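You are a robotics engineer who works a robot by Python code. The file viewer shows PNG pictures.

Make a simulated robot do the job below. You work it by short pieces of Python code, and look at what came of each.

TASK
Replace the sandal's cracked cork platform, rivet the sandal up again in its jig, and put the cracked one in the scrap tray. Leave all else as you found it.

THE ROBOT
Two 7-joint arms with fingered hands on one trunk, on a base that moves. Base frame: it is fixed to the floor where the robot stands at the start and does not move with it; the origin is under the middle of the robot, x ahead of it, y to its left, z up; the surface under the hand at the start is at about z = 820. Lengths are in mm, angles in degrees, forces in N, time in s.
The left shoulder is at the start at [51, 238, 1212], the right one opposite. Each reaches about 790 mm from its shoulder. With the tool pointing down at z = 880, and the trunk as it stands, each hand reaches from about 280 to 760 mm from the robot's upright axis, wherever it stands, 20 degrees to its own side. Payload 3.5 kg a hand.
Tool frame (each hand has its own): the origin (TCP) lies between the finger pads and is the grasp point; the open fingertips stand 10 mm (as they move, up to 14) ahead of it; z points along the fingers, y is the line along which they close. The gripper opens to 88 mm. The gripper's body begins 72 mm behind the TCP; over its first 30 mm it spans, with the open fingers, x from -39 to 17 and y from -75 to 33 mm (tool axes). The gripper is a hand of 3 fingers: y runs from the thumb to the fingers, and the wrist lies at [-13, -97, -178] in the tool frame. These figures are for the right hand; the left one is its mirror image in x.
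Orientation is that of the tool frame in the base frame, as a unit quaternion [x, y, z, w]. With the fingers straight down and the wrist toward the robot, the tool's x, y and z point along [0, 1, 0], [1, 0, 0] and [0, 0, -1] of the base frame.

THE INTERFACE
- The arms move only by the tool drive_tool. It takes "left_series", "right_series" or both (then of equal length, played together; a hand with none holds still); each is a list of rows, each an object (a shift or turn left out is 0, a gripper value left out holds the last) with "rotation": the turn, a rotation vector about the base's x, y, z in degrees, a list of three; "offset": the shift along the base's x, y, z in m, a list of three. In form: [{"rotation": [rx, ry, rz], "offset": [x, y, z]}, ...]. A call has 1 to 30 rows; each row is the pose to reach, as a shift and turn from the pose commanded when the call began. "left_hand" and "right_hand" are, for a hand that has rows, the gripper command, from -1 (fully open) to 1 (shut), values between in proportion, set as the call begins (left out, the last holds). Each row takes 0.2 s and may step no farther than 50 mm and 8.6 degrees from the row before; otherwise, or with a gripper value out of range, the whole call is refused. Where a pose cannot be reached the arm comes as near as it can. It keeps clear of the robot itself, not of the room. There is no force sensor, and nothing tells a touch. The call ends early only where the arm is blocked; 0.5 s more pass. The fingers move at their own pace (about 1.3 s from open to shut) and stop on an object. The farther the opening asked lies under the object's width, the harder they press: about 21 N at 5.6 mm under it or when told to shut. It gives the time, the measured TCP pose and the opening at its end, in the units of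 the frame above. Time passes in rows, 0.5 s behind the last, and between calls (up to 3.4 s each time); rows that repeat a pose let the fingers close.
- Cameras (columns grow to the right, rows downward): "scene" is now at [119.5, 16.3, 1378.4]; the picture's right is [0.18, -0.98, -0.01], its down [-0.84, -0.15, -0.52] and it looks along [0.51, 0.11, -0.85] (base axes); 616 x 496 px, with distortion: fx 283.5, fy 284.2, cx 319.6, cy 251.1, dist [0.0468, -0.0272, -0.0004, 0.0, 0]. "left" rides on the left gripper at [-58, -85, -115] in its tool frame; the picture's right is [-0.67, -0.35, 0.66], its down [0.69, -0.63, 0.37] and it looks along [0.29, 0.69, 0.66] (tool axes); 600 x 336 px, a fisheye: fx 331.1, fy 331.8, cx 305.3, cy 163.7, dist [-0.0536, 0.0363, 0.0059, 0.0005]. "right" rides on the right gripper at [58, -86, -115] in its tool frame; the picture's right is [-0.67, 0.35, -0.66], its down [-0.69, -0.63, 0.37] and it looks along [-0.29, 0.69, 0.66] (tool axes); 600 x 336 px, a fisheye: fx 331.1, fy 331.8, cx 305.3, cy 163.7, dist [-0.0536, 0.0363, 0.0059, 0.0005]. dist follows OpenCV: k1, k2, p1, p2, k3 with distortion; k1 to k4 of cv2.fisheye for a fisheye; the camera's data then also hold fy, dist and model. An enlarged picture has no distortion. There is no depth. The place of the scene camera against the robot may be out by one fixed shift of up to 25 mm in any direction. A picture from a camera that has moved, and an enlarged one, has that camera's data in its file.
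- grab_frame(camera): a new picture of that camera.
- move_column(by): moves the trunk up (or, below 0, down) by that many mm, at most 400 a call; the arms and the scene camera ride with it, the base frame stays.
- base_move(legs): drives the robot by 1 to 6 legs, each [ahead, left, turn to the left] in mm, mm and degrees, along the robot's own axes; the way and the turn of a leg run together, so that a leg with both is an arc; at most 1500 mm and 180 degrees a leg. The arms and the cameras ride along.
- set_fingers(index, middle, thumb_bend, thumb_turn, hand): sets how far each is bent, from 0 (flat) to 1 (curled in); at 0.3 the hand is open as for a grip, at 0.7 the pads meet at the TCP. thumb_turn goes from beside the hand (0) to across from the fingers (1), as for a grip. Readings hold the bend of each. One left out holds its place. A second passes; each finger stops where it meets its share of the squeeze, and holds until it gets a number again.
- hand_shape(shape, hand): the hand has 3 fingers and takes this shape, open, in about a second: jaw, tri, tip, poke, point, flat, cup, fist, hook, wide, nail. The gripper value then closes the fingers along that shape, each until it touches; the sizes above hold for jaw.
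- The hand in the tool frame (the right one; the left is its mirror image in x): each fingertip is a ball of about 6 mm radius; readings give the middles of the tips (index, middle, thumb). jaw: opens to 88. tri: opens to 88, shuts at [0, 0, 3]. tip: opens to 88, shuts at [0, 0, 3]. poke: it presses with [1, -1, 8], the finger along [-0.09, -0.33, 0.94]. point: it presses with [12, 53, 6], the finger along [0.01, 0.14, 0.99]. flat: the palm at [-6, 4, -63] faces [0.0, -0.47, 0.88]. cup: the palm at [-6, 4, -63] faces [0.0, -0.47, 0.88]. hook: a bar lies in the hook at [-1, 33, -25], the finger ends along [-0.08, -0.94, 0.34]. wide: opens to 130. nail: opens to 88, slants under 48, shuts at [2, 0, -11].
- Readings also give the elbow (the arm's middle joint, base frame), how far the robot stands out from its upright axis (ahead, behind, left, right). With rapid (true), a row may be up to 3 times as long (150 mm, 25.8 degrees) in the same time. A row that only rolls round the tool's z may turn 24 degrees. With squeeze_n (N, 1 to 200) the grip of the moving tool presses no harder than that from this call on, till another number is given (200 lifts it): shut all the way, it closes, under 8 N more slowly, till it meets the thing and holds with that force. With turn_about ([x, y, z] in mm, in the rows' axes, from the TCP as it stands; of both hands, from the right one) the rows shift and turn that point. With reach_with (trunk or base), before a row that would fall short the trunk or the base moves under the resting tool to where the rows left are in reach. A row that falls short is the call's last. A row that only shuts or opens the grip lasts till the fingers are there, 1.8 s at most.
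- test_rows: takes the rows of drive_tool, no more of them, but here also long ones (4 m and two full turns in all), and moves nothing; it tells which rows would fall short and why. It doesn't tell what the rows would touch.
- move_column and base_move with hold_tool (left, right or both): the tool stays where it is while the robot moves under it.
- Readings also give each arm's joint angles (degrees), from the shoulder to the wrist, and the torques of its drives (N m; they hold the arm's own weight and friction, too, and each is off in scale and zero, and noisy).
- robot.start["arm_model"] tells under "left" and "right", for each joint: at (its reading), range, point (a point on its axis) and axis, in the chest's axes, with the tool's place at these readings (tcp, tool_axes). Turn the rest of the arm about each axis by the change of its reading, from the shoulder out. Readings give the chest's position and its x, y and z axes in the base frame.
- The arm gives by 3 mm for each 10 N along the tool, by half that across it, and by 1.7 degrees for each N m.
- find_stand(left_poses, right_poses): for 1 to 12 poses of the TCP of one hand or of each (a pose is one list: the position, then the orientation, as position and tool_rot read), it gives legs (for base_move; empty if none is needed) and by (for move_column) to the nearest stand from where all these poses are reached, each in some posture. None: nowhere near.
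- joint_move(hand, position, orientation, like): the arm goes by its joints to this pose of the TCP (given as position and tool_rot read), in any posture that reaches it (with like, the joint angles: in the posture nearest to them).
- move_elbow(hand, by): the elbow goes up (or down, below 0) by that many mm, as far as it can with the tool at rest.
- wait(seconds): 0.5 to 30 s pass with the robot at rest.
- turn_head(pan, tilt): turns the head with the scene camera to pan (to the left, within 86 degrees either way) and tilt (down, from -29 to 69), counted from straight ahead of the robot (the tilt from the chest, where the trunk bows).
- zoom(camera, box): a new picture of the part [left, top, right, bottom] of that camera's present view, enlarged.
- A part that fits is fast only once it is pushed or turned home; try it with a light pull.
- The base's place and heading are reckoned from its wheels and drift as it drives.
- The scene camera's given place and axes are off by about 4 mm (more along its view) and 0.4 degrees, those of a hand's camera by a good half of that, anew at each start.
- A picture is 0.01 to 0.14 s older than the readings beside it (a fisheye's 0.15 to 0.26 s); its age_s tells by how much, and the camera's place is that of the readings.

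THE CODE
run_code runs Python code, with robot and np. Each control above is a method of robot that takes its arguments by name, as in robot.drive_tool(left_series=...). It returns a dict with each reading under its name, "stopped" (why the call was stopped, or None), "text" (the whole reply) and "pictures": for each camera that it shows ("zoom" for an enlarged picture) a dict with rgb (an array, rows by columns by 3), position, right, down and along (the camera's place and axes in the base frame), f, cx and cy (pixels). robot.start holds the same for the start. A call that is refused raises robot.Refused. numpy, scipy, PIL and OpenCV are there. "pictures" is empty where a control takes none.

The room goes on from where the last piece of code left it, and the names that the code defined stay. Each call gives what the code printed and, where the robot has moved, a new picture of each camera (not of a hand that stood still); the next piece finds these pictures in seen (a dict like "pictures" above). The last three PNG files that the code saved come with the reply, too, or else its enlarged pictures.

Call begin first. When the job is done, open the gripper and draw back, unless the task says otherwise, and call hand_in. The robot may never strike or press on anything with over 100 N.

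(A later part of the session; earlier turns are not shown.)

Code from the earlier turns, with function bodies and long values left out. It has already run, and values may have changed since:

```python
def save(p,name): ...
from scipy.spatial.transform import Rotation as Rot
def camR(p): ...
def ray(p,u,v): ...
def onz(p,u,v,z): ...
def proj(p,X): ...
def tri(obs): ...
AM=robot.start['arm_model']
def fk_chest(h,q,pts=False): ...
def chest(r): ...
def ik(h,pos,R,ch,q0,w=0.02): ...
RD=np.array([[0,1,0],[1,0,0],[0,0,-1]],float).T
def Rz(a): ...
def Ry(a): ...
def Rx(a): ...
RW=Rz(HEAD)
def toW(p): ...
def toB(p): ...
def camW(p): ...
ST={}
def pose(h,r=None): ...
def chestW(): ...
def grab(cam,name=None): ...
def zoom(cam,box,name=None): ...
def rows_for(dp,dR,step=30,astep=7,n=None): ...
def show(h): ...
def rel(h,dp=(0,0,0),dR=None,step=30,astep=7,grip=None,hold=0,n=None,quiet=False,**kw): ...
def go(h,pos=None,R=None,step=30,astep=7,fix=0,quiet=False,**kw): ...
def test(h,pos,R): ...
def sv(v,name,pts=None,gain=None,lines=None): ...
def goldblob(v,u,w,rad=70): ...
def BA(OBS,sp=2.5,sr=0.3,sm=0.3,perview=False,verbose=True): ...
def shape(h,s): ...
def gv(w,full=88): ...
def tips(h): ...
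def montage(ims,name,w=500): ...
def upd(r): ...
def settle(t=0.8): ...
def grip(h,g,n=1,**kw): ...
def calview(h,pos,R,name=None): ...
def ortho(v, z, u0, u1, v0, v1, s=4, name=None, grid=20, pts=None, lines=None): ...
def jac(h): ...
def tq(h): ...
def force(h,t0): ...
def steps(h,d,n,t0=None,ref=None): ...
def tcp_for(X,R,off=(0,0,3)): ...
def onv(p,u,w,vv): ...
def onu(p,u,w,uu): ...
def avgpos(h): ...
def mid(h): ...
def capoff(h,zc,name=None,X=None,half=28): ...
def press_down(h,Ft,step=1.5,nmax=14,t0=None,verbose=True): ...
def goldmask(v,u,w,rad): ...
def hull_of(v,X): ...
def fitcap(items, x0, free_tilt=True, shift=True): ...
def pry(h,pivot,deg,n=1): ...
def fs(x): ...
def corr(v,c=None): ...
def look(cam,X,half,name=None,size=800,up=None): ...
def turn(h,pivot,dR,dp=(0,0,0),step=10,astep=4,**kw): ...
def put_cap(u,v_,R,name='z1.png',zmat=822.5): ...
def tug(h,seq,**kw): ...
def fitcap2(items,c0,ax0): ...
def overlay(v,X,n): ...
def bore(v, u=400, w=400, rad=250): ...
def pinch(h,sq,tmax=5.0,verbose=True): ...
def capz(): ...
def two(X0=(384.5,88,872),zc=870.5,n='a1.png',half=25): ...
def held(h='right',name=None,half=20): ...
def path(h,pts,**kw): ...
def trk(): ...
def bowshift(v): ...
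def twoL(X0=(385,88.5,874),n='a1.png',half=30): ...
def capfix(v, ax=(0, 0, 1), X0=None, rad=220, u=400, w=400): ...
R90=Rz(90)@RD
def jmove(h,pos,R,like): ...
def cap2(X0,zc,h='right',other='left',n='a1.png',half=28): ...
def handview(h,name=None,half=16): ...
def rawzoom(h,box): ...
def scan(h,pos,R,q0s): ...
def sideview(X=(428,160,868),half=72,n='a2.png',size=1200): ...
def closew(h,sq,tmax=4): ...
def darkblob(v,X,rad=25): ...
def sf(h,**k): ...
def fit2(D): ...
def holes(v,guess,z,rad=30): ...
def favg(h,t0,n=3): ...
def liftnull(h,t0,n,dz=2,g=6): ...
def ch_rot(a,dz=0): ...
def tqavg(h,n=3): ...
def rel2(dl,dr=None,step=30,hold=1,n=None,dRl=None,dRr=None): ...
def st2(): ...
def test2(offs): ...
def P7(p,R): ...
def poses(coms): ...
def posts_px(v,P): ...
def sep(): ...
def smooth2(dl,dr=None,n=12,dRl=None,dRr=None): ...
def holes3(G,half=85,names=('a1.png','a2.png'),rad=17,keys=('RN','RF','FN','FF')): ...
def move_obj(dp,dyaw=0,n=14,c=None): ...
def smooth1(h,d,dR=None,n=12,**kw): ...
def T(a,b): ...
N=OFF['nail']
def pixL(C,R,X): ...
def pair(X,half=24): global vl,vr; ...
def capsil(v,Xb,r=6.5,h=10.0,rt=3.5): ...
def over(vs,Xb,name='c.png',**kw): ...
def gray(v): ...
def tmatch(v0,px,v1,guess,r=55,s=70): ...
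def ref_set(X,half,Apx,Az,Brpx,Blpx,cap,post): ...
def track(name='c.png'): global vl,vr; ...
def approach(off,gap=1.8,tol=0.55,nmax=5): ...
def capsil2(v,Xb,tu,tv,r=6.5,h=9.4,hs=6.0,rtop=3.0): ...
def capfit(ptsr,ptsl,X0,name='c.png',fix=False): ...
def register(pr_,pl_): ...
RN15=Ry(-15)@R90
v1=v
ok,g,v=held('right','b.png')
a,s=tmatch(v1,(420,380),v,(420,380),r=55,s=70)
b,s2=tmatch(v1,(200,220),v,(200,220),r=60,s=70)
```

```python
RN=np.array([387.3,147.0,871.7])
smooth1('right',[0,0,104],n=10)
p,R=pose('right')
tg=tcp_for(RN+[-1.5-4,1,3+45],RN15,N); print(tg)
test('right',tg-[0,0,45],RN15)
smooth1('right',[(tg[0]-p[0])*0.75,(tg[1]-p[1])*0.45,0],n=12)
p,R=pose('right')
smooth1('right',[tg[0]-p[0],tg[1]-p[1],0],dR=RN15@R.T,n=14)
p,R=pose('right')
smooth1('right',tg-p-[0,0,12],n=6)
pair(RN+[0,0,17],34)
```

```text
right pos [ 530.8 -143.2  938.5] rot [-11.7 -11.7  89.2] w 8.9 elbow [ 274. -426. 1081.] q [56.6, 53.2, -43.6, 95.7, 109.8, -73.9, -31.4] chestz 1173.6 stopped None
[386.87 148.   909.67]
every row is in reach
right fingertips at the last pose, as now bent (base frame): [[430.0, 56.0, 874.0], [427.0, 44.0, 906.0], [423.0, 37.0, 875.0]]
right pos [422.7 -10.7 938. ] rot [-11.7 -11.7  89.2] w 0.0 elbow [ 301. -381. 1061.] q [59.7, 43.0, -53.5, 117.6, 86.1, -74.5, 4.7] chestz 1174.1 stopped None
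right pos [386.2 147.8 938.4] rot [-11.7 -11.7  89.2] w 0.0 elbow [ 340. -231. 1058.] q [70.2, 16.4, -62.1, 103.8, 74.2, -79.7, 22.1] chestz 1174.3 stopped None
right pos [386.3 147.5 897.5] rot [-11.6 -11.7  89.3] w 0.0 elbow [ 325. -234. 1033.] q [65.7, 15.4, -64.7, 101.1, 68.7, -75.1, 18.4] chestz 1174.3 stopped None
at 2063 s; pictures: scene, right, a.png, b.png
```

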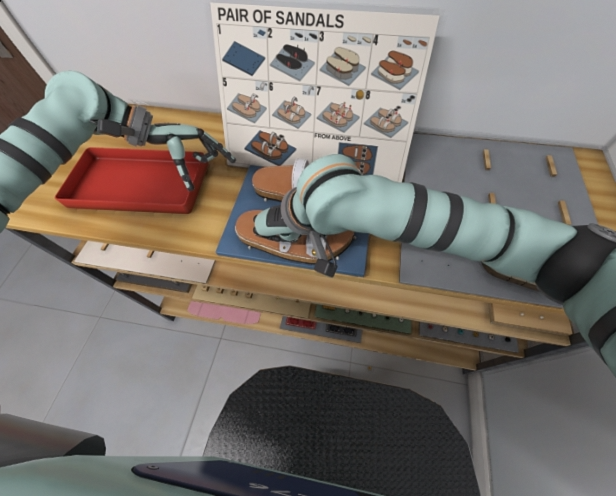

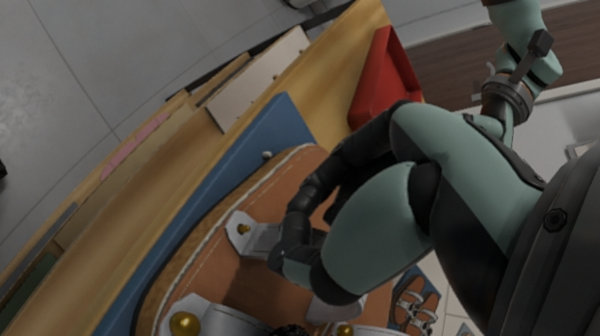

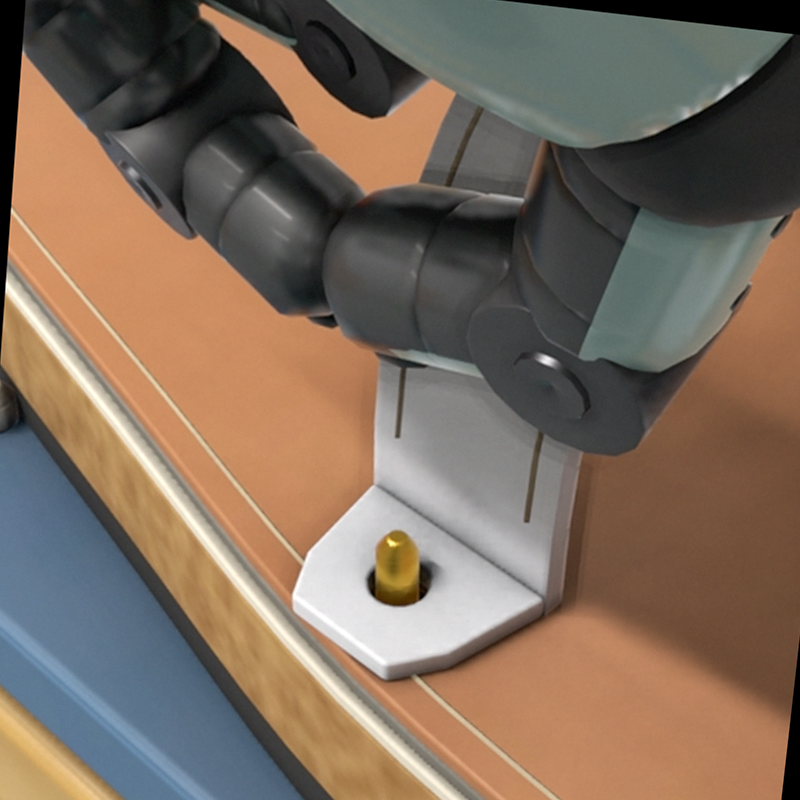

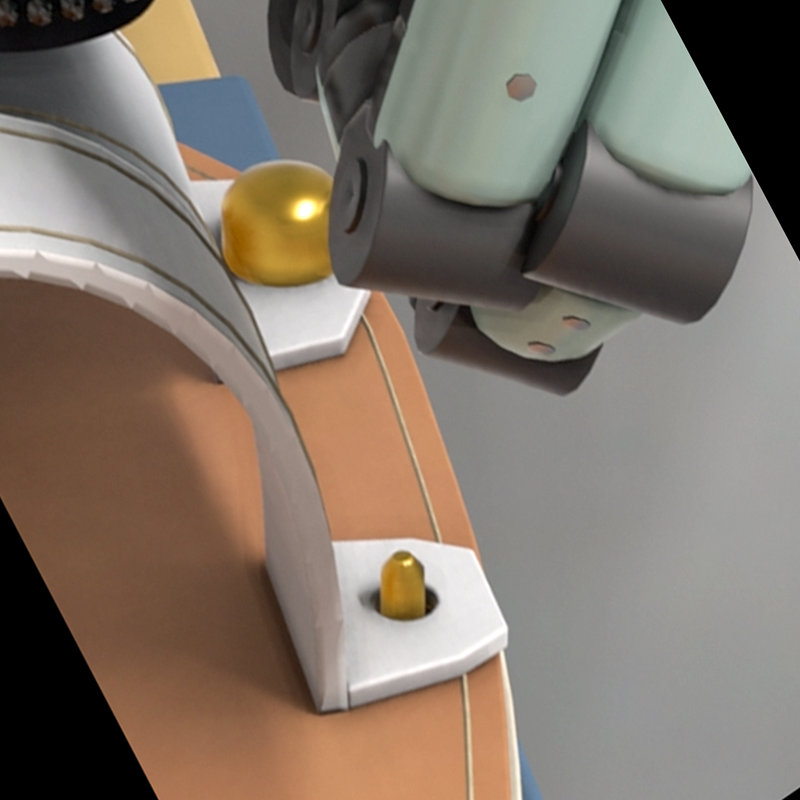

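```python
smooth1('right',[-5,0,60],n=8)
grip('right',gv(28),n=1,squeeze_n=5)
vl=look('left',np.array([480,-80,830.]),150,'b.png')
go('right',[450,-150,1000],RN15,step=35)
vs=look('scene',np.array([480,-40,830.]),260,'a.png')
```

```text
right pos [381.3 148.3 957.9] rot [-11.7 -11.7  89.2] w 0.0 elbow [ 345. -230. 1070.] q [72.8, 16.9, -61.5, 105.4, 76.7, -81.4, 24.8] chestz 1174.3 stopped None
grip 0.364 w 27.8 [0.67, 0.93, 0.5, 1.0] [[0.1, 19.9, -10.1], [-8.0, -2.2, -41.1], [0.8, -21.5, -11.9]] [381.4 148.3 957.8]
right pos [ 450.7 -151.6  997.8] rot [-11.7 -11.6  89.5] w 27.8 elbow [ 240. -470. 1113.] q [53.4, 64.7, -37.3, 117.2, 112.8, -76.5, -17.0] chestz 1175.2 stopped None
at 2077 s; pictures: scene, right, b.png, a.png
```

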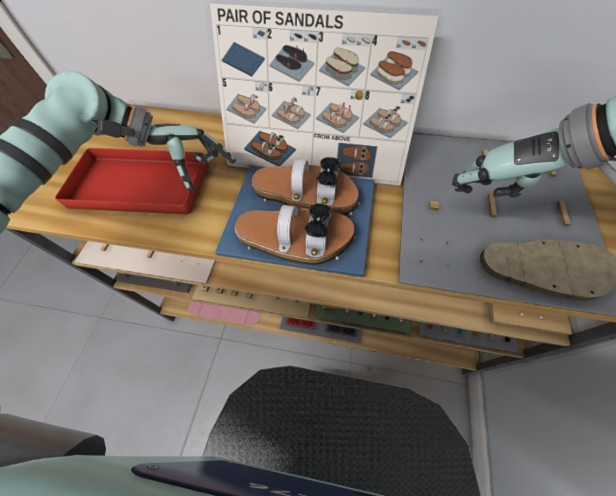

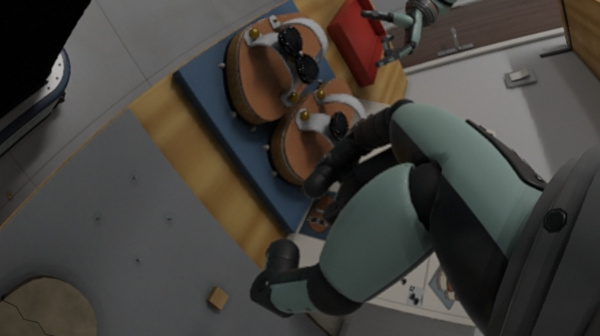

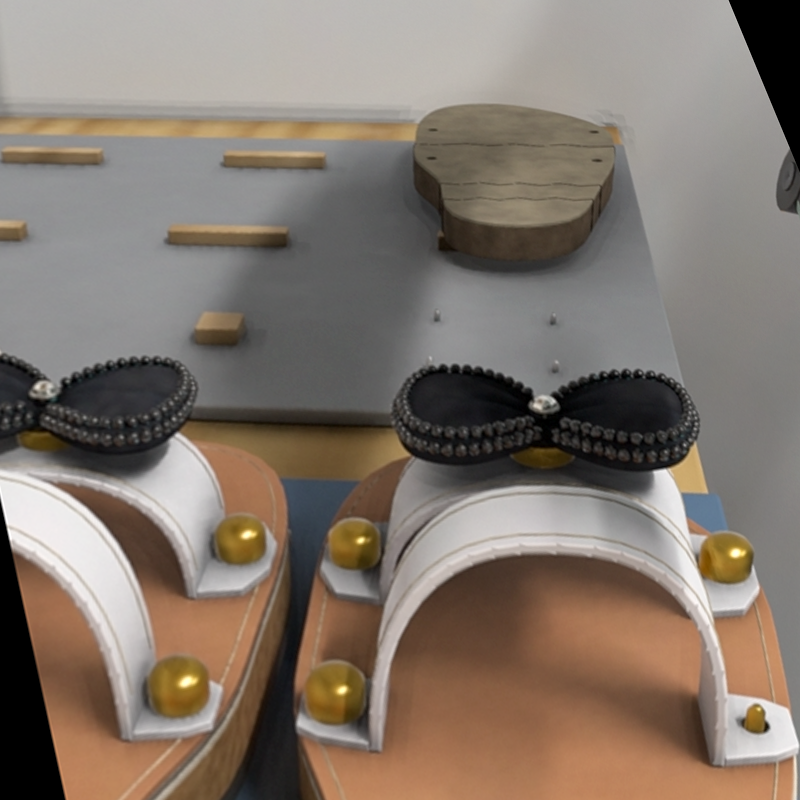

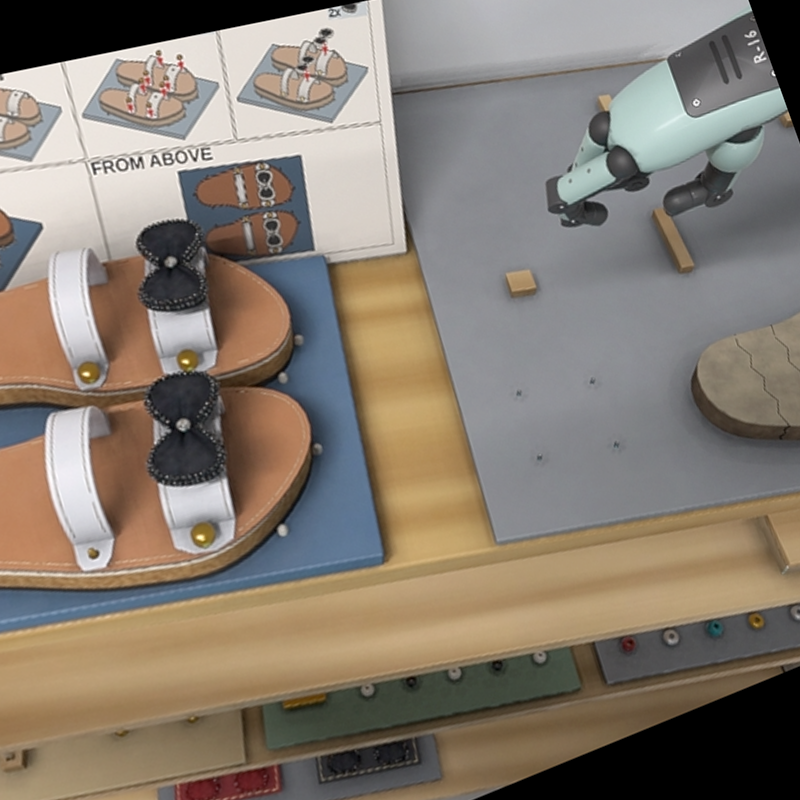

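```python
def rz(cam,box,name):
    r=robot.zoom(camera=cam,box=box); im=r['pictures']['zoom']['rgb']
    from PIL import Image
    Image.fromarray(np.asarray(im).astype(np.uint8)).save(name); return r['pictures']['zoom']
z1=rz('right',[60,0,220,110],'a.png')
z2=rz('scene',[60,260,340,470],'b.png')
z3=rz('scene',[280,260,560,470],'c.png')
```

```text
at 2081 s; pictures: a.png, b.png, c.png
```

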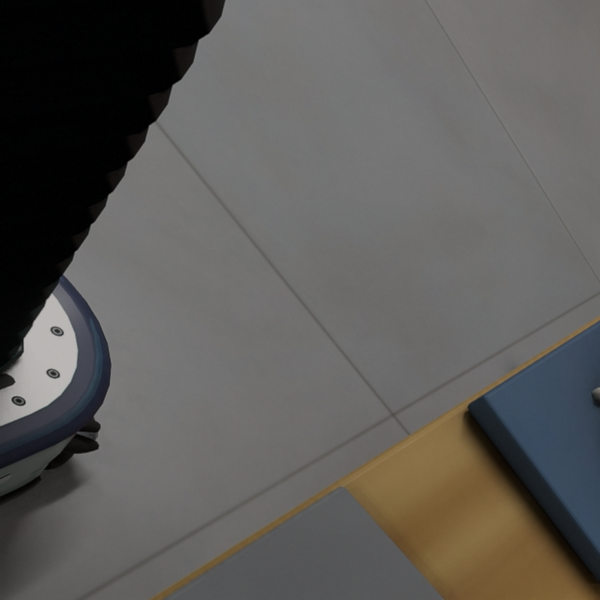

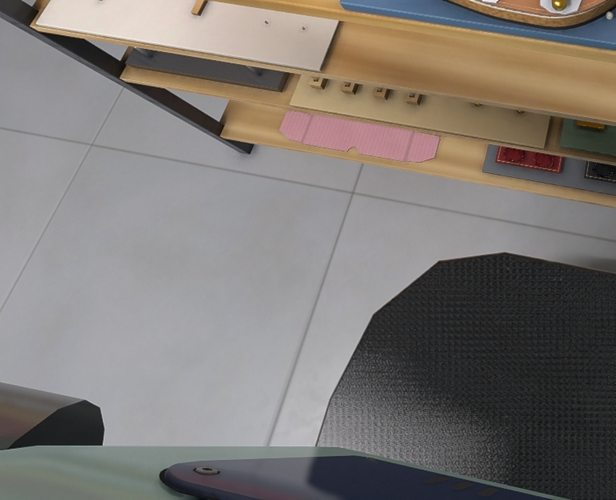

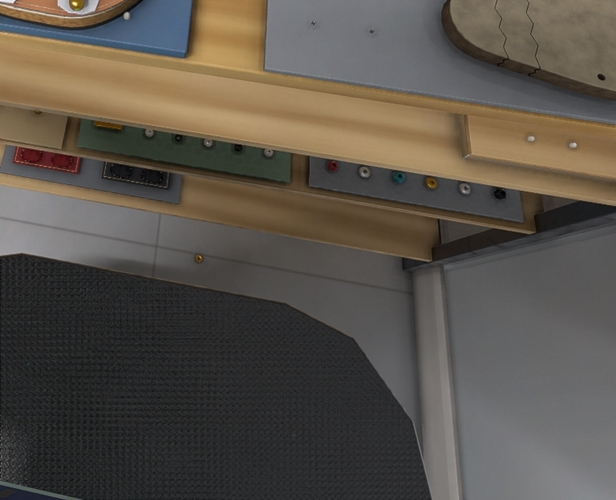

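```python
d=np.array(z3['along'])+np.array(z3['right'])*(199-z3['cx'])/z3['f']+np.array(z3['down'])*(259-z3['cy'])/z3['f']
o=np.array(z3['position']); XB=o+d*(5-o[2])/d[2]; XF=toW(XB); print(XB,XF)
vs=look('scene',XF,60,'a.png')
vr=look('right',XF,60,'b.png')
r=robot.wait(seconds=0.5); print(r['text'])
```

```text
[ 257.32 -203.2     5.  ] [ 313.54 -145.99    5.  ]
time: 2086.3
left_position: [591.9, 155.3, 924.8]
left_tool_rot: [0.904, 0.276, -0.312, 0.098]
left_gripper_width: 76.4
left_shape: tip
left_bend: [0.32, 0.93, 0.35, 0.98]
left_fingertips: [[0.5, 48.2, 1.6], [6.3, -2.8, -39.7], [0.2, -48.9, 0.8]]
left_joint angles: [36.4, 63.0, -25.1, 77.6, 139.8, -83.1, 3.7]
left_joint torques: [13.29, 10.68, 3.96, 2.55, 0.44, 0.34, 0.19]
left_elbow: [377.7, 429.9, 1066.6]
right_position: [382.9, -257.8, 997.9]
right_tool_rot: [0.182, 0.975, -0.024, 0.128]
right_gripper_width: 27.8
right_shape: nail
right_bend: [0.67, 0.93, 0.5, 1.0]
right_fingertips: [[0.1, 19.9, -10.1], [-8.0, -2.2, -41.1], [0.8, -21.5, -11.9]]
right_joint angles: [53.5, 64.7, -37.3, 117.2, 112.7, -76.6, -16.9]
right_joint torques: [6.86, 4.83, 7.1, 0.2, 0.19, 0.18, -0.02]
right_elbow: [72.2, -479.2, 1115.7]
trunk travel left (down, up): [-251.0, 204.0]
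robot x, y, heading: [18.0, 43.2, -21.5]
stands out: [559.0, 263.0, 557.0, 544.0]
chest position: [24.1, 46.5, 1175.2]
chest axes: [[0.9262, -0.3598, -0.1129], [0.3621, 0.9322, -0.0005], [0.1054, -0.0404, 0.9936]]
head pan, tilt: [10.0, 54.9]
at 2087 s; pictures: scene, a.png, b.png
```

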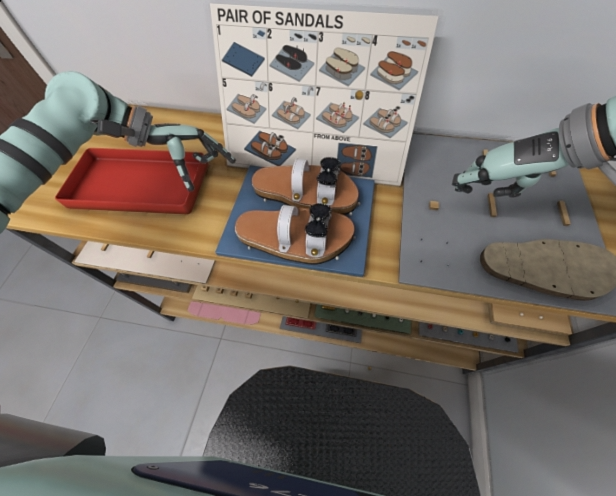

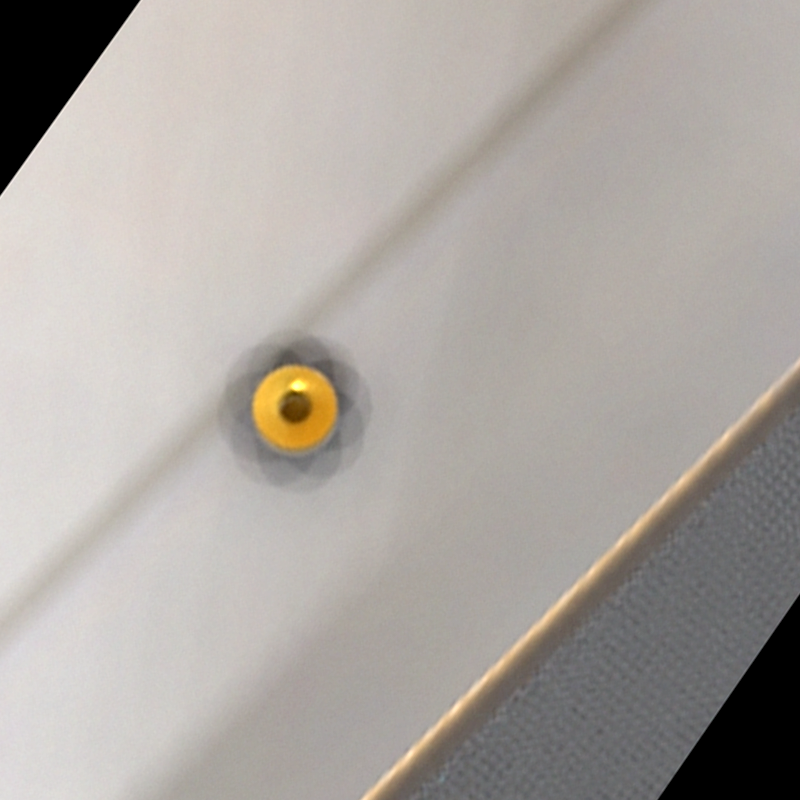

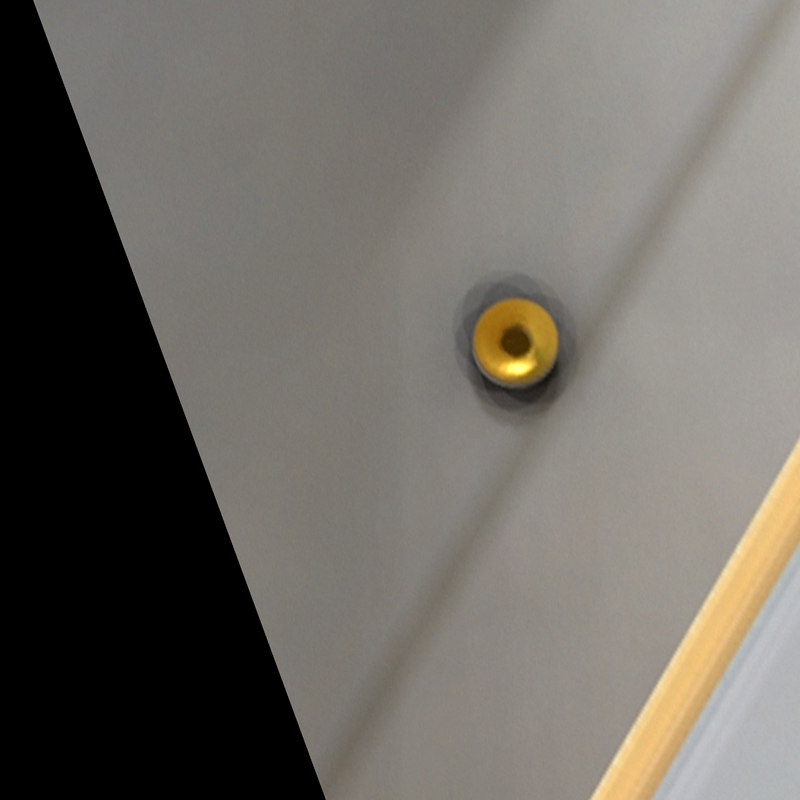

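```python
X1,e=tri([(vs,295,408),(vr,516,342)]); print(X1,e); print(onz(vs,295,408,9),onz(vr,516,342,9))
XF=onz(vr,516,342,9)
def posel(p,R): return [float(x) for x in toB(np.array(p,float))]+[float(x) for x in Rot.from_matrix(RW@R).as_quat()]
for z in (5,60,120,200,300):
    for nm,R in (('RD',RD),('tilt30',Ry(30)@RD),('tilt-30',Ry(-30)@RD)):
        r=robot.find_stand(right_poses=[posel([XF[0],XF[1],z],R)])
        print(z,nm,r['text'].replace('\n',' | ')[:200])
print(AM['right'])
```

```text
[ 323.54 -131.78   15.75] [1.6 1.6]
[ 323.25 -133.6     9.  ] [ 324.5 -130.1    9. ]
5 RD legs: None | by: None
5 tilt30 legs: None | by: None
5 tilt-30 legs: None | by: None
60 RD legs: None | by: None
60 tilt30 legs: None | by: None
60 tilt-30 legs: None | by: None
120 RD legs: None | by: None
120 tilt30 legs: None | by: None
120 tilt-30 legs: None | by: None
200 RD legs: [[0.0, 75.0, 0.0]] | by: -200.0
200 tilt30 legs: [[75.0, 75.0, 0.0], [0.0, 0.0, 15.0]] | by: -200.0
200 tilt-30 legs: None | by: None
300 RD legs: [[0.0, 75.0, 0.0]] | by: -200.0
300 tilt30 legs: [] | by: -200.0
300 tilt-30 legs: [[0.0, 75.0, 0.0]] | by: -200.0
{'at': [47.94, -13.91, 25.61, 122.72, 51.01, -161.6, 49.29], 'range': [[-66.0, 170.0], [-23.0, 147.0], [-147.0, 147.0], [2.0, 144.0], [-164.0, 164.0], [-164.0, 164.0], [-172.0, 172.0]], 'point': [[36.5, -173.1, 1.0], [51.3, -238.5, 7.3], [108.9, -209.3, -55.8], [265.5, -146.8, -185.6], [320.6, -173.4, -111.7], [379.2, -240.2, 61.2], [415.9, -240.2, 20.2]], 'axis': [[-0.0008, -0.9554, 0.2954], [-0.668, -0.2193, -0.7111], [0.6377, 0.324, -0.6989], [0.0573, -0.9247, -0.3764], [0.3017, -0.3434, 0.8894], [0.8226, -0.5648, 0.0653], [0.6671, 0.0, -0.7449]], 'slides': [False, False, False, False, False, False, False], 'tcp': [490.8, -227.5, -107.8], 'tool_axes':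 [[0.0, 1.0, 0.0], [0.9964, 0.0, 0.0845], [0.0845, 0.0, -0.9964]]}
at 2094 s; pictures: scene
```

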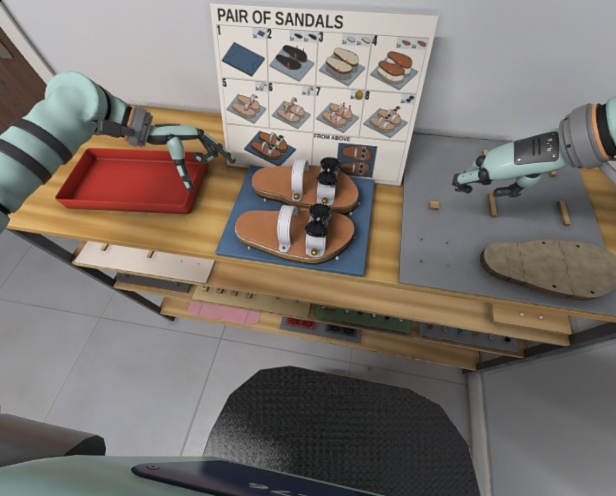

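```python
for z in (135,150,165,180):
    r=robot.find_stand(right_poses=[posel([XF[0],XF[1],z],Ry(30)@RD)]); print(z,r['text'].replace('\n',' | ')[:200])
go('right',[470,-40,975],R90,step=30)
shape('right','poke')
grip('right',1,n=3,squeeze_n=200)
go('right',[482,86,950],Ry(5)@R90,step=25)
vl=look('left',np.array([480,86,930.]),95,'b.png')
print(tips('right'))
```

```text
135 legs: None | by: None
150 legs: None | by: None
165 legs: None | by: None
180 legs: [[75.0, 75.0, 0.0], [0.0, 0.0, 15.0]] | by: -200.0
right pos [469.2 -41.6 977.1] rot [ 0.1  0.2 90.3] w 27.8 elbow [ 324. -370. 1105.] q [68.2, 44.0, -50.6, 97.8, 117.0, -82.4, -6.5] chestz 1175.2 stopped None
poke 0.0 [0.66, 0.9, 1.0, 0.93] [[1.0, 6.2, 3.3], [-6.5, -1.5, -34.7], [9.6, 2.0, -32.0]]
grip 1 w 0.0 [0.71, 0.93, 1.0, 1.0] [[1.5, 1.3, 2.3], [-7.1, -2.7, -40.0], [4.7, -1.7, -34.9]] [469.6 -41.3 977. ]
right pos [481.9  87.5 948.2] rot [ 3.8  3.7 89.4] w 0.0 elbow [ 354. -251. 1098.] q [75.8, 21.9, -56.4, 76.2, 111.9, -79.3, -5.1] chestz 1175.2 stopped None
[[480.04  89.48 946.43]
 [492.11  85.37 987.87]
 [479.93  86.47 983.77]]
at 2108 s; pictures: scene, right, b.png
```

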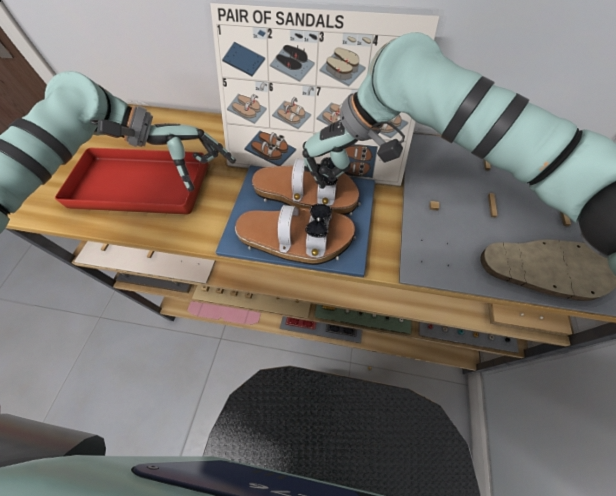

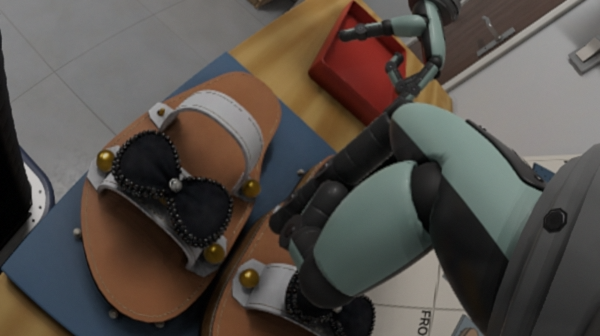

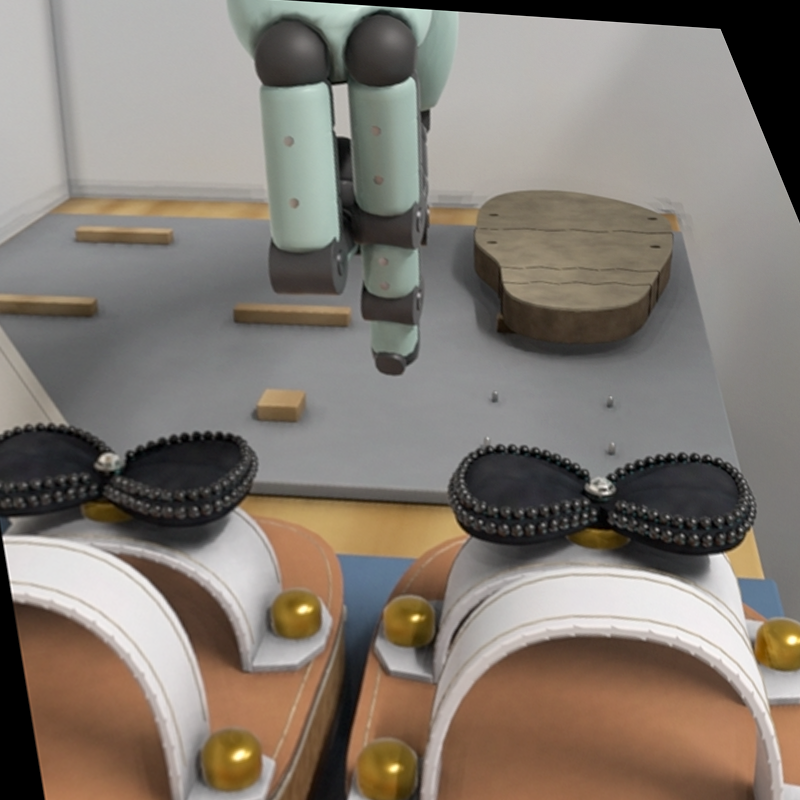

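```python
RP=Ry(10)@R90; PK=np.array([1.3,1.5,2.5])
go('right',tcp_for([478.5,87,925],RP,PK),RP,step=15)
go('right',tcp_for([477.2,86.8,887],RP,PK),RP,step=8)
pair([474,86,895],42); print(tips('right'))
```

```text
right pos [481.2  84.3 927.1] rot [ 8.   7.8 90. ] w 0.0 elbow [ 346. -245. 1087.] q [74.4, 19.7, -56.1, 70.0, 116.7, -81.6, -8.8] chestz 1174.3 stopped None
right pos [478.9  86.1 890.4] rot [ 8.   7.8 90. ] w 0.0 elbow [ 341. -239. 1065.] q [71.1, 17.5, -56.8, 67.2, 113.6, -79.0, -12.7] chestz 1174.3 stopped None
[[476.99  87.39 888.9 ]
 [492.86  83.38 929.04]
 [480.35  84.33 926.08]]
at 2116 s; pictures: scene, right, a.png, b.png
```

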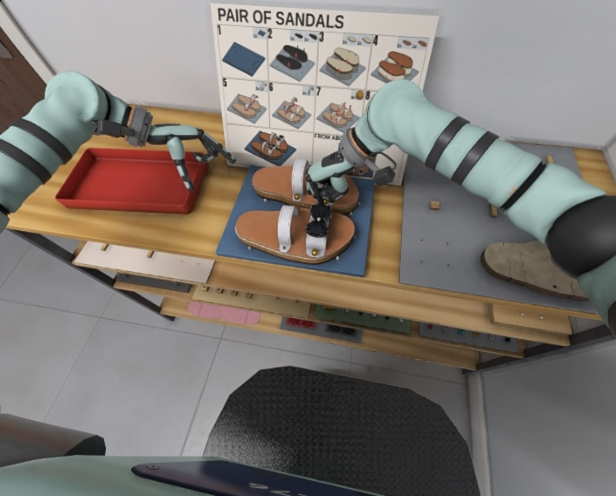

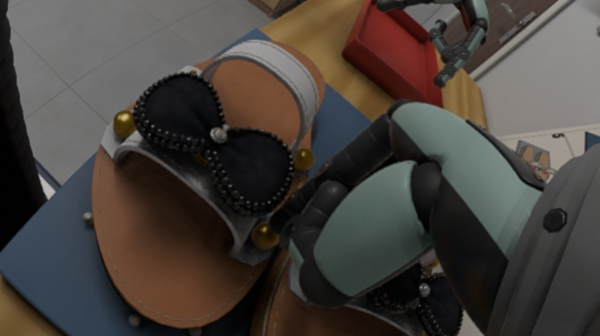

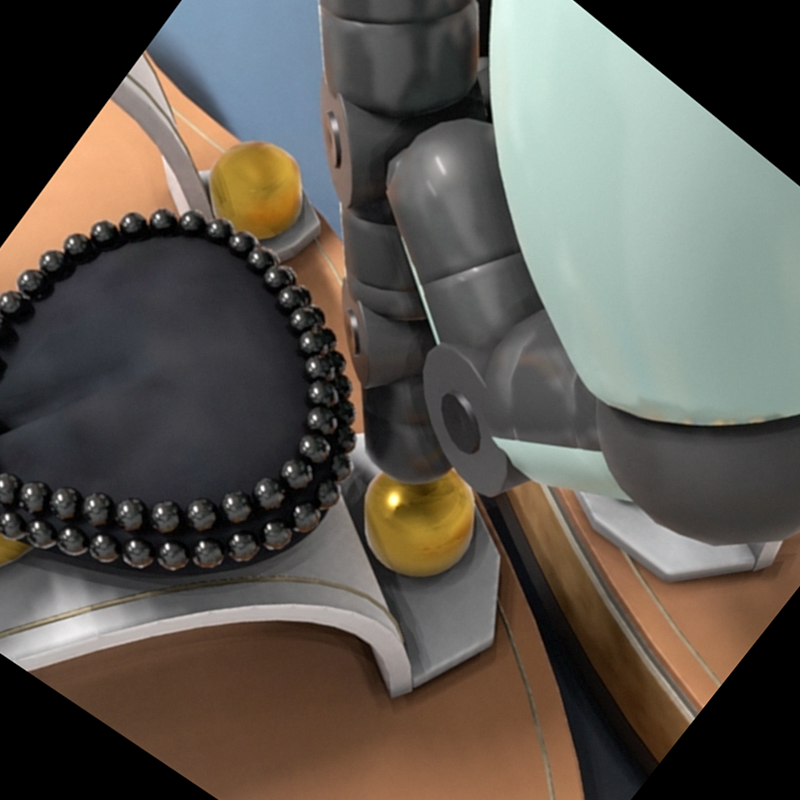

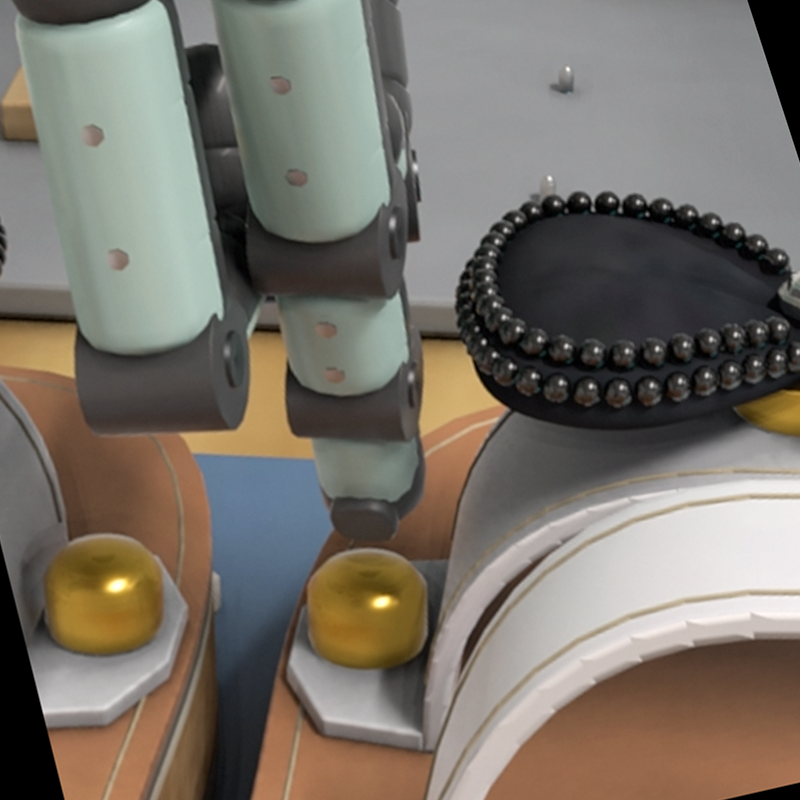

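```python
b4=look('left',[476.5,86,872],14,'a.png')
t0=tq('right')
rel('right',[0,-0.5,-4],n=3,quiet=True)
press_down('right',19,step=1.5,nmax=12,t0=t0)
print(tips('right')[0],ST['right_bend'])
vl=look('left',[474,86,885],30,'b.png')
rel('right',[0,0,22],step=5,quiet=True)
af=look('left',[476.5,86,872],14,'c.png')
print(tmatch(b4,(400,430),af,(400,430),r=150,s=40))
```

```text
right 0 [478.7  86.2 884.4] [0.4 0.1 2.2]
  right 1 [478.7  86.2 884.2] [0.1 0.  4.1]
  right 2 [478.7  86.5 881.8] [0.2 0.7 5.6]
  right 3 [478.5  86.3 881.7] [1.6 0.9 8.9]
  right 4 [478.6  86.3 881.5] [ 0.1 -0.1 12.3]
  right 5 [478.6  86.  881.6] [-0.7 -1.4 13.3]
  right 6 [479.1  85.3 884.2] [ 0.4 -3.5 18. ]
  right 7 [479.1  85.1 884.3] [ 0.7 -4.7 22.1]
[476.77  85.45 881.78] [0.71, 0.93, 1.0, 1.0]
(array([424, 404]), 0.9911434054374695)
at 2136 s; pictures: scene, right, a.png, b.png, c.png
```

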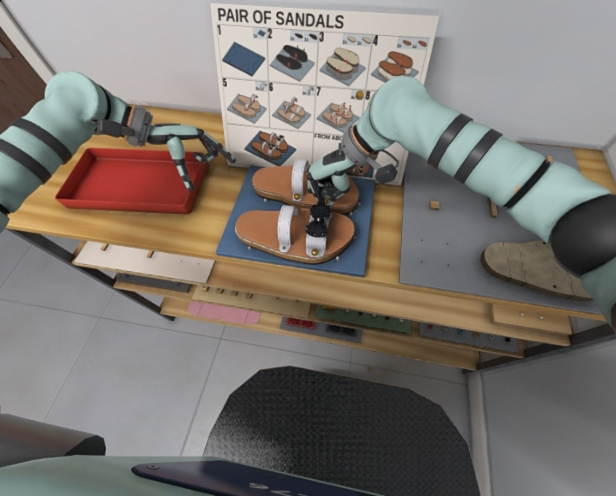

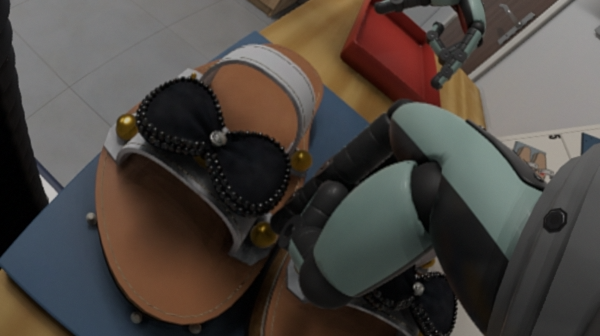

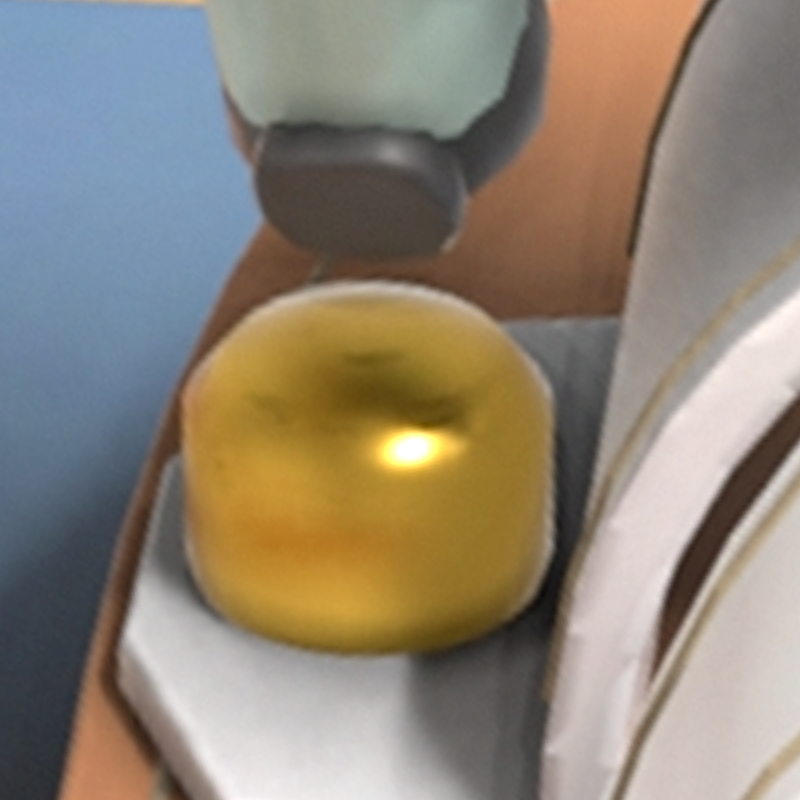

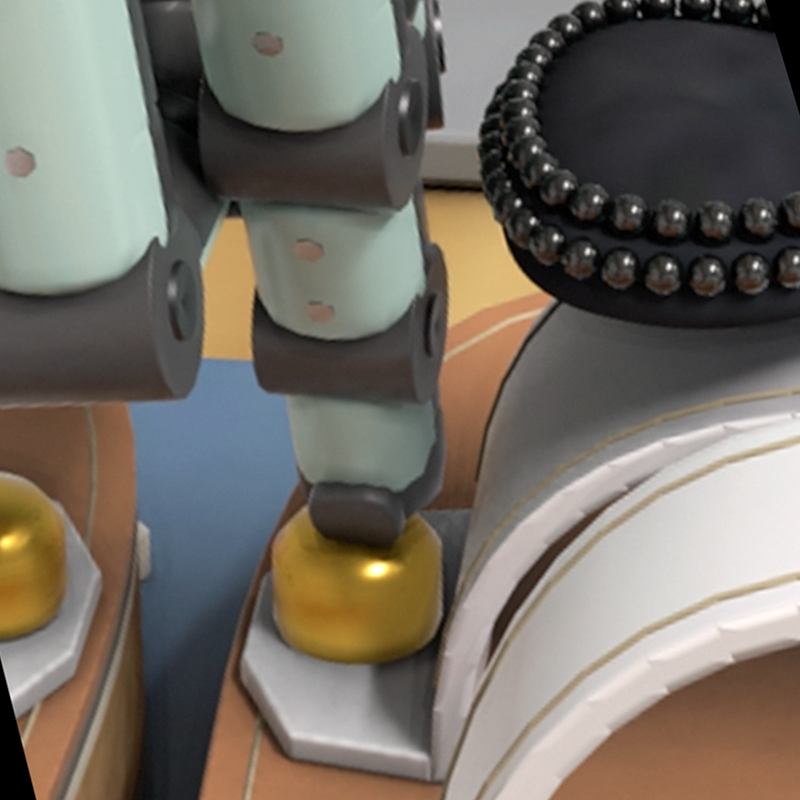

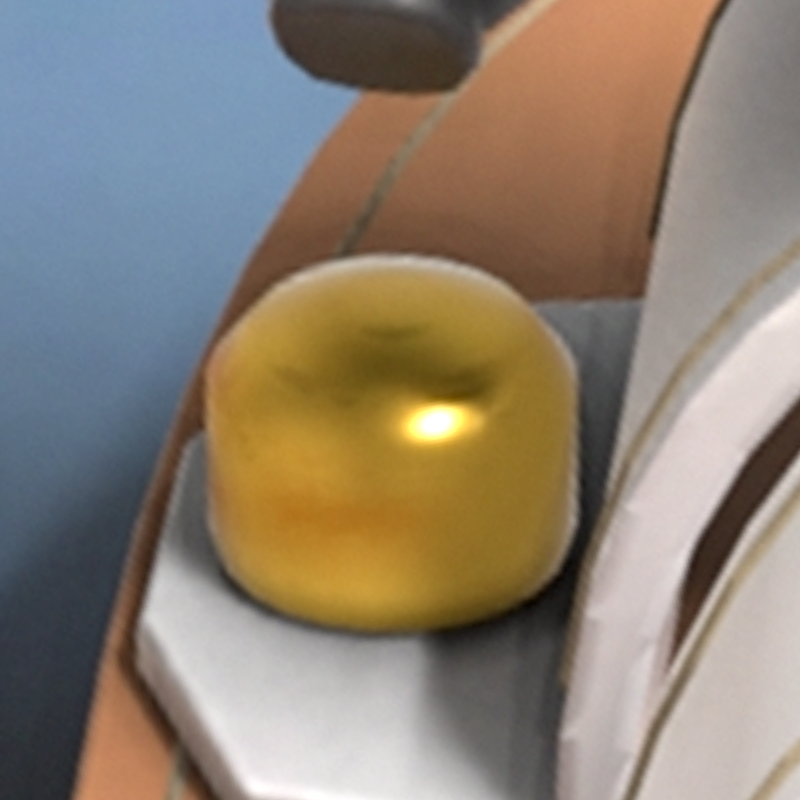

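```python
go('right',tcp_for([480,87,935],RP,PK),RP,step=15,quiet=True)
go('right',tcp_for([478,148.5,935],RP,PK),RP,step=20,quiet=True)
go('right',tcp_for([475.0,148.6,887.5],RP,PK),RP,step=8)
pair([474,148,885],32); print(tips('right'))
```

```text
right pos [475.5 146.2 888.7] rot [ 7.7  7.9 89.6] w 0.0 elbow [ 337. -180. 1071.] q [75.1, 7.3, -57.0, 55.9, 111.0, -77.0, -13.6] chestz 1174.8 stopped None
[[472.62 147.05 886.96]
 [489.36 143.58 927.09]
 [476.86 144.62 924.09]]
at 2147 s; pictures: scene, right, a.png, b.png
```

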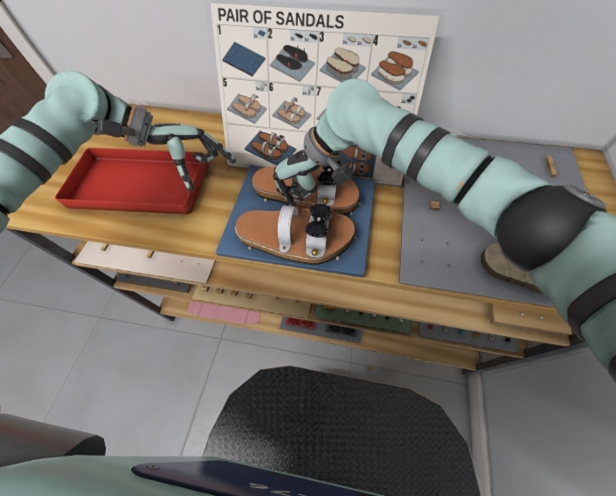

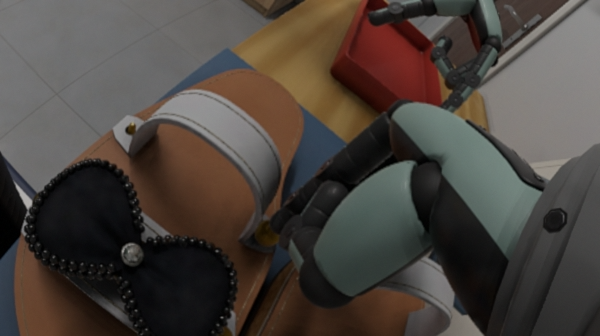

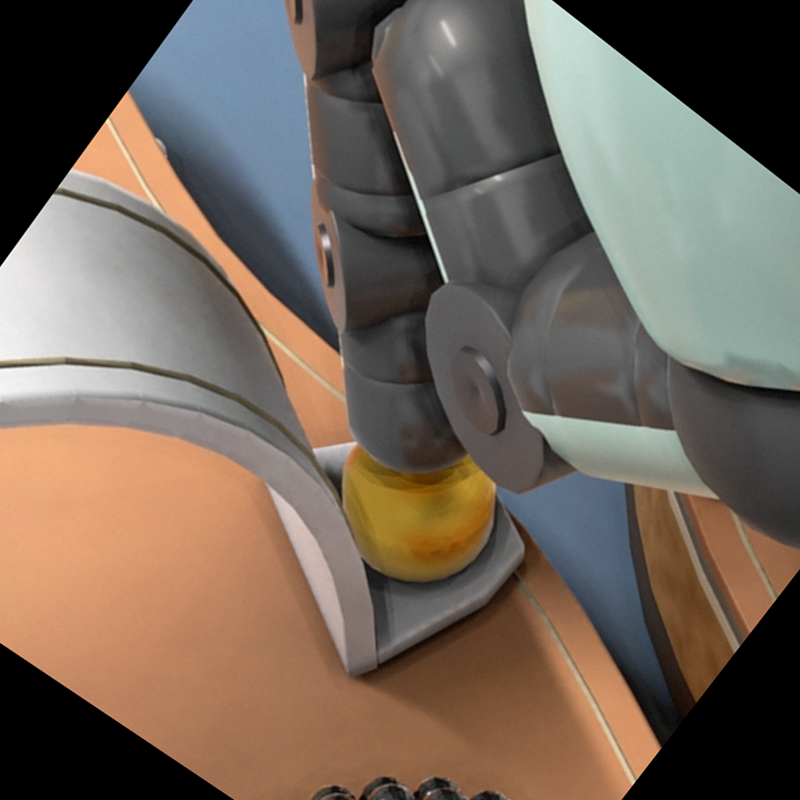

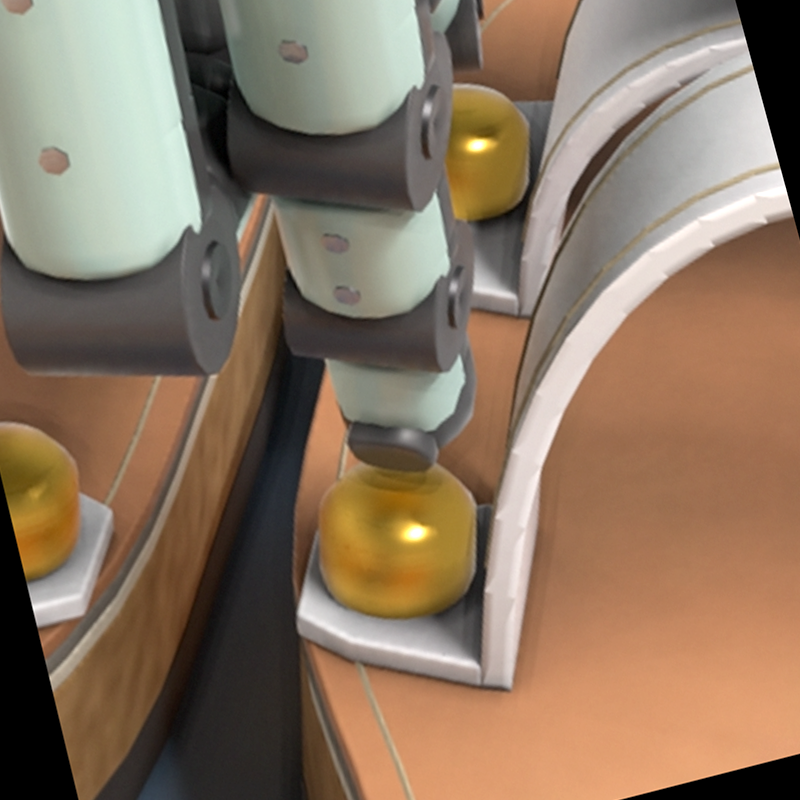

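```python
t0=tq('right')
rel('right',[0.5,0,-3],n=3,quiet=True)
press_down('right',18,step=1.7,nmax=10,t0=t0)
vl=look('left',[474,148,885],30,'c.png')
rel('right',[2,0,30],step=6,quiet=True)
go('right',tcp_for([480,148,945],RP,PK),RP,step=15,quiet=True)
RPn=Ry(-20)@R90
go('right',tcp_for([372,86.5,945],RPn,PK),RPn,step=20,quiet=True)
go('right',tcp_for([378,86.5,910],RPn,PK),RPn,step=12,quiet=True)
go('right',tcp_for([384.6,86.8,888],RPn,PK),RPn,step=8)
pair([386,86.5,893],40); print(tips('right'))
```

```text
right 0 [477.  145.1 885. ] [ 0.3 -0.3  2.2]
  right 1 [477.5 145.7 883.3] [ 0.7 -0.9  5.3]
  right 2 [475.5 145.5 884.9] [ 1.4 -1.8  8.6]
  right 3 [475.6 145.4 884.9] [ 0.9 -1.8 12. ]
  right 4 [475.7 145.8 884.8] [-0.4 -2.3 13.8]
  right 5 [477.  146.1 884.8] [ 0.1 -2.8 17.6]
  right 6 [476.8 145.6 884.6] [ 2.1 -4.2 22.3]
right pos [384.9  85.  891.6] rot [-15.9 -15.6  88.8] w 0.0 elbow [ 327. -299. 1043.] q [64.9, 27.9, -69.3, 114.0, 62.6, -71.3, 21.5] chestz 1174.4 stopped None
[[383.92  83.65 889.31]
 [377.86  82.41 931.82]
 [368.53  83.42 922.97]]
at 2172 s; pictures: scene, right, c.png, a.png, b.png
```

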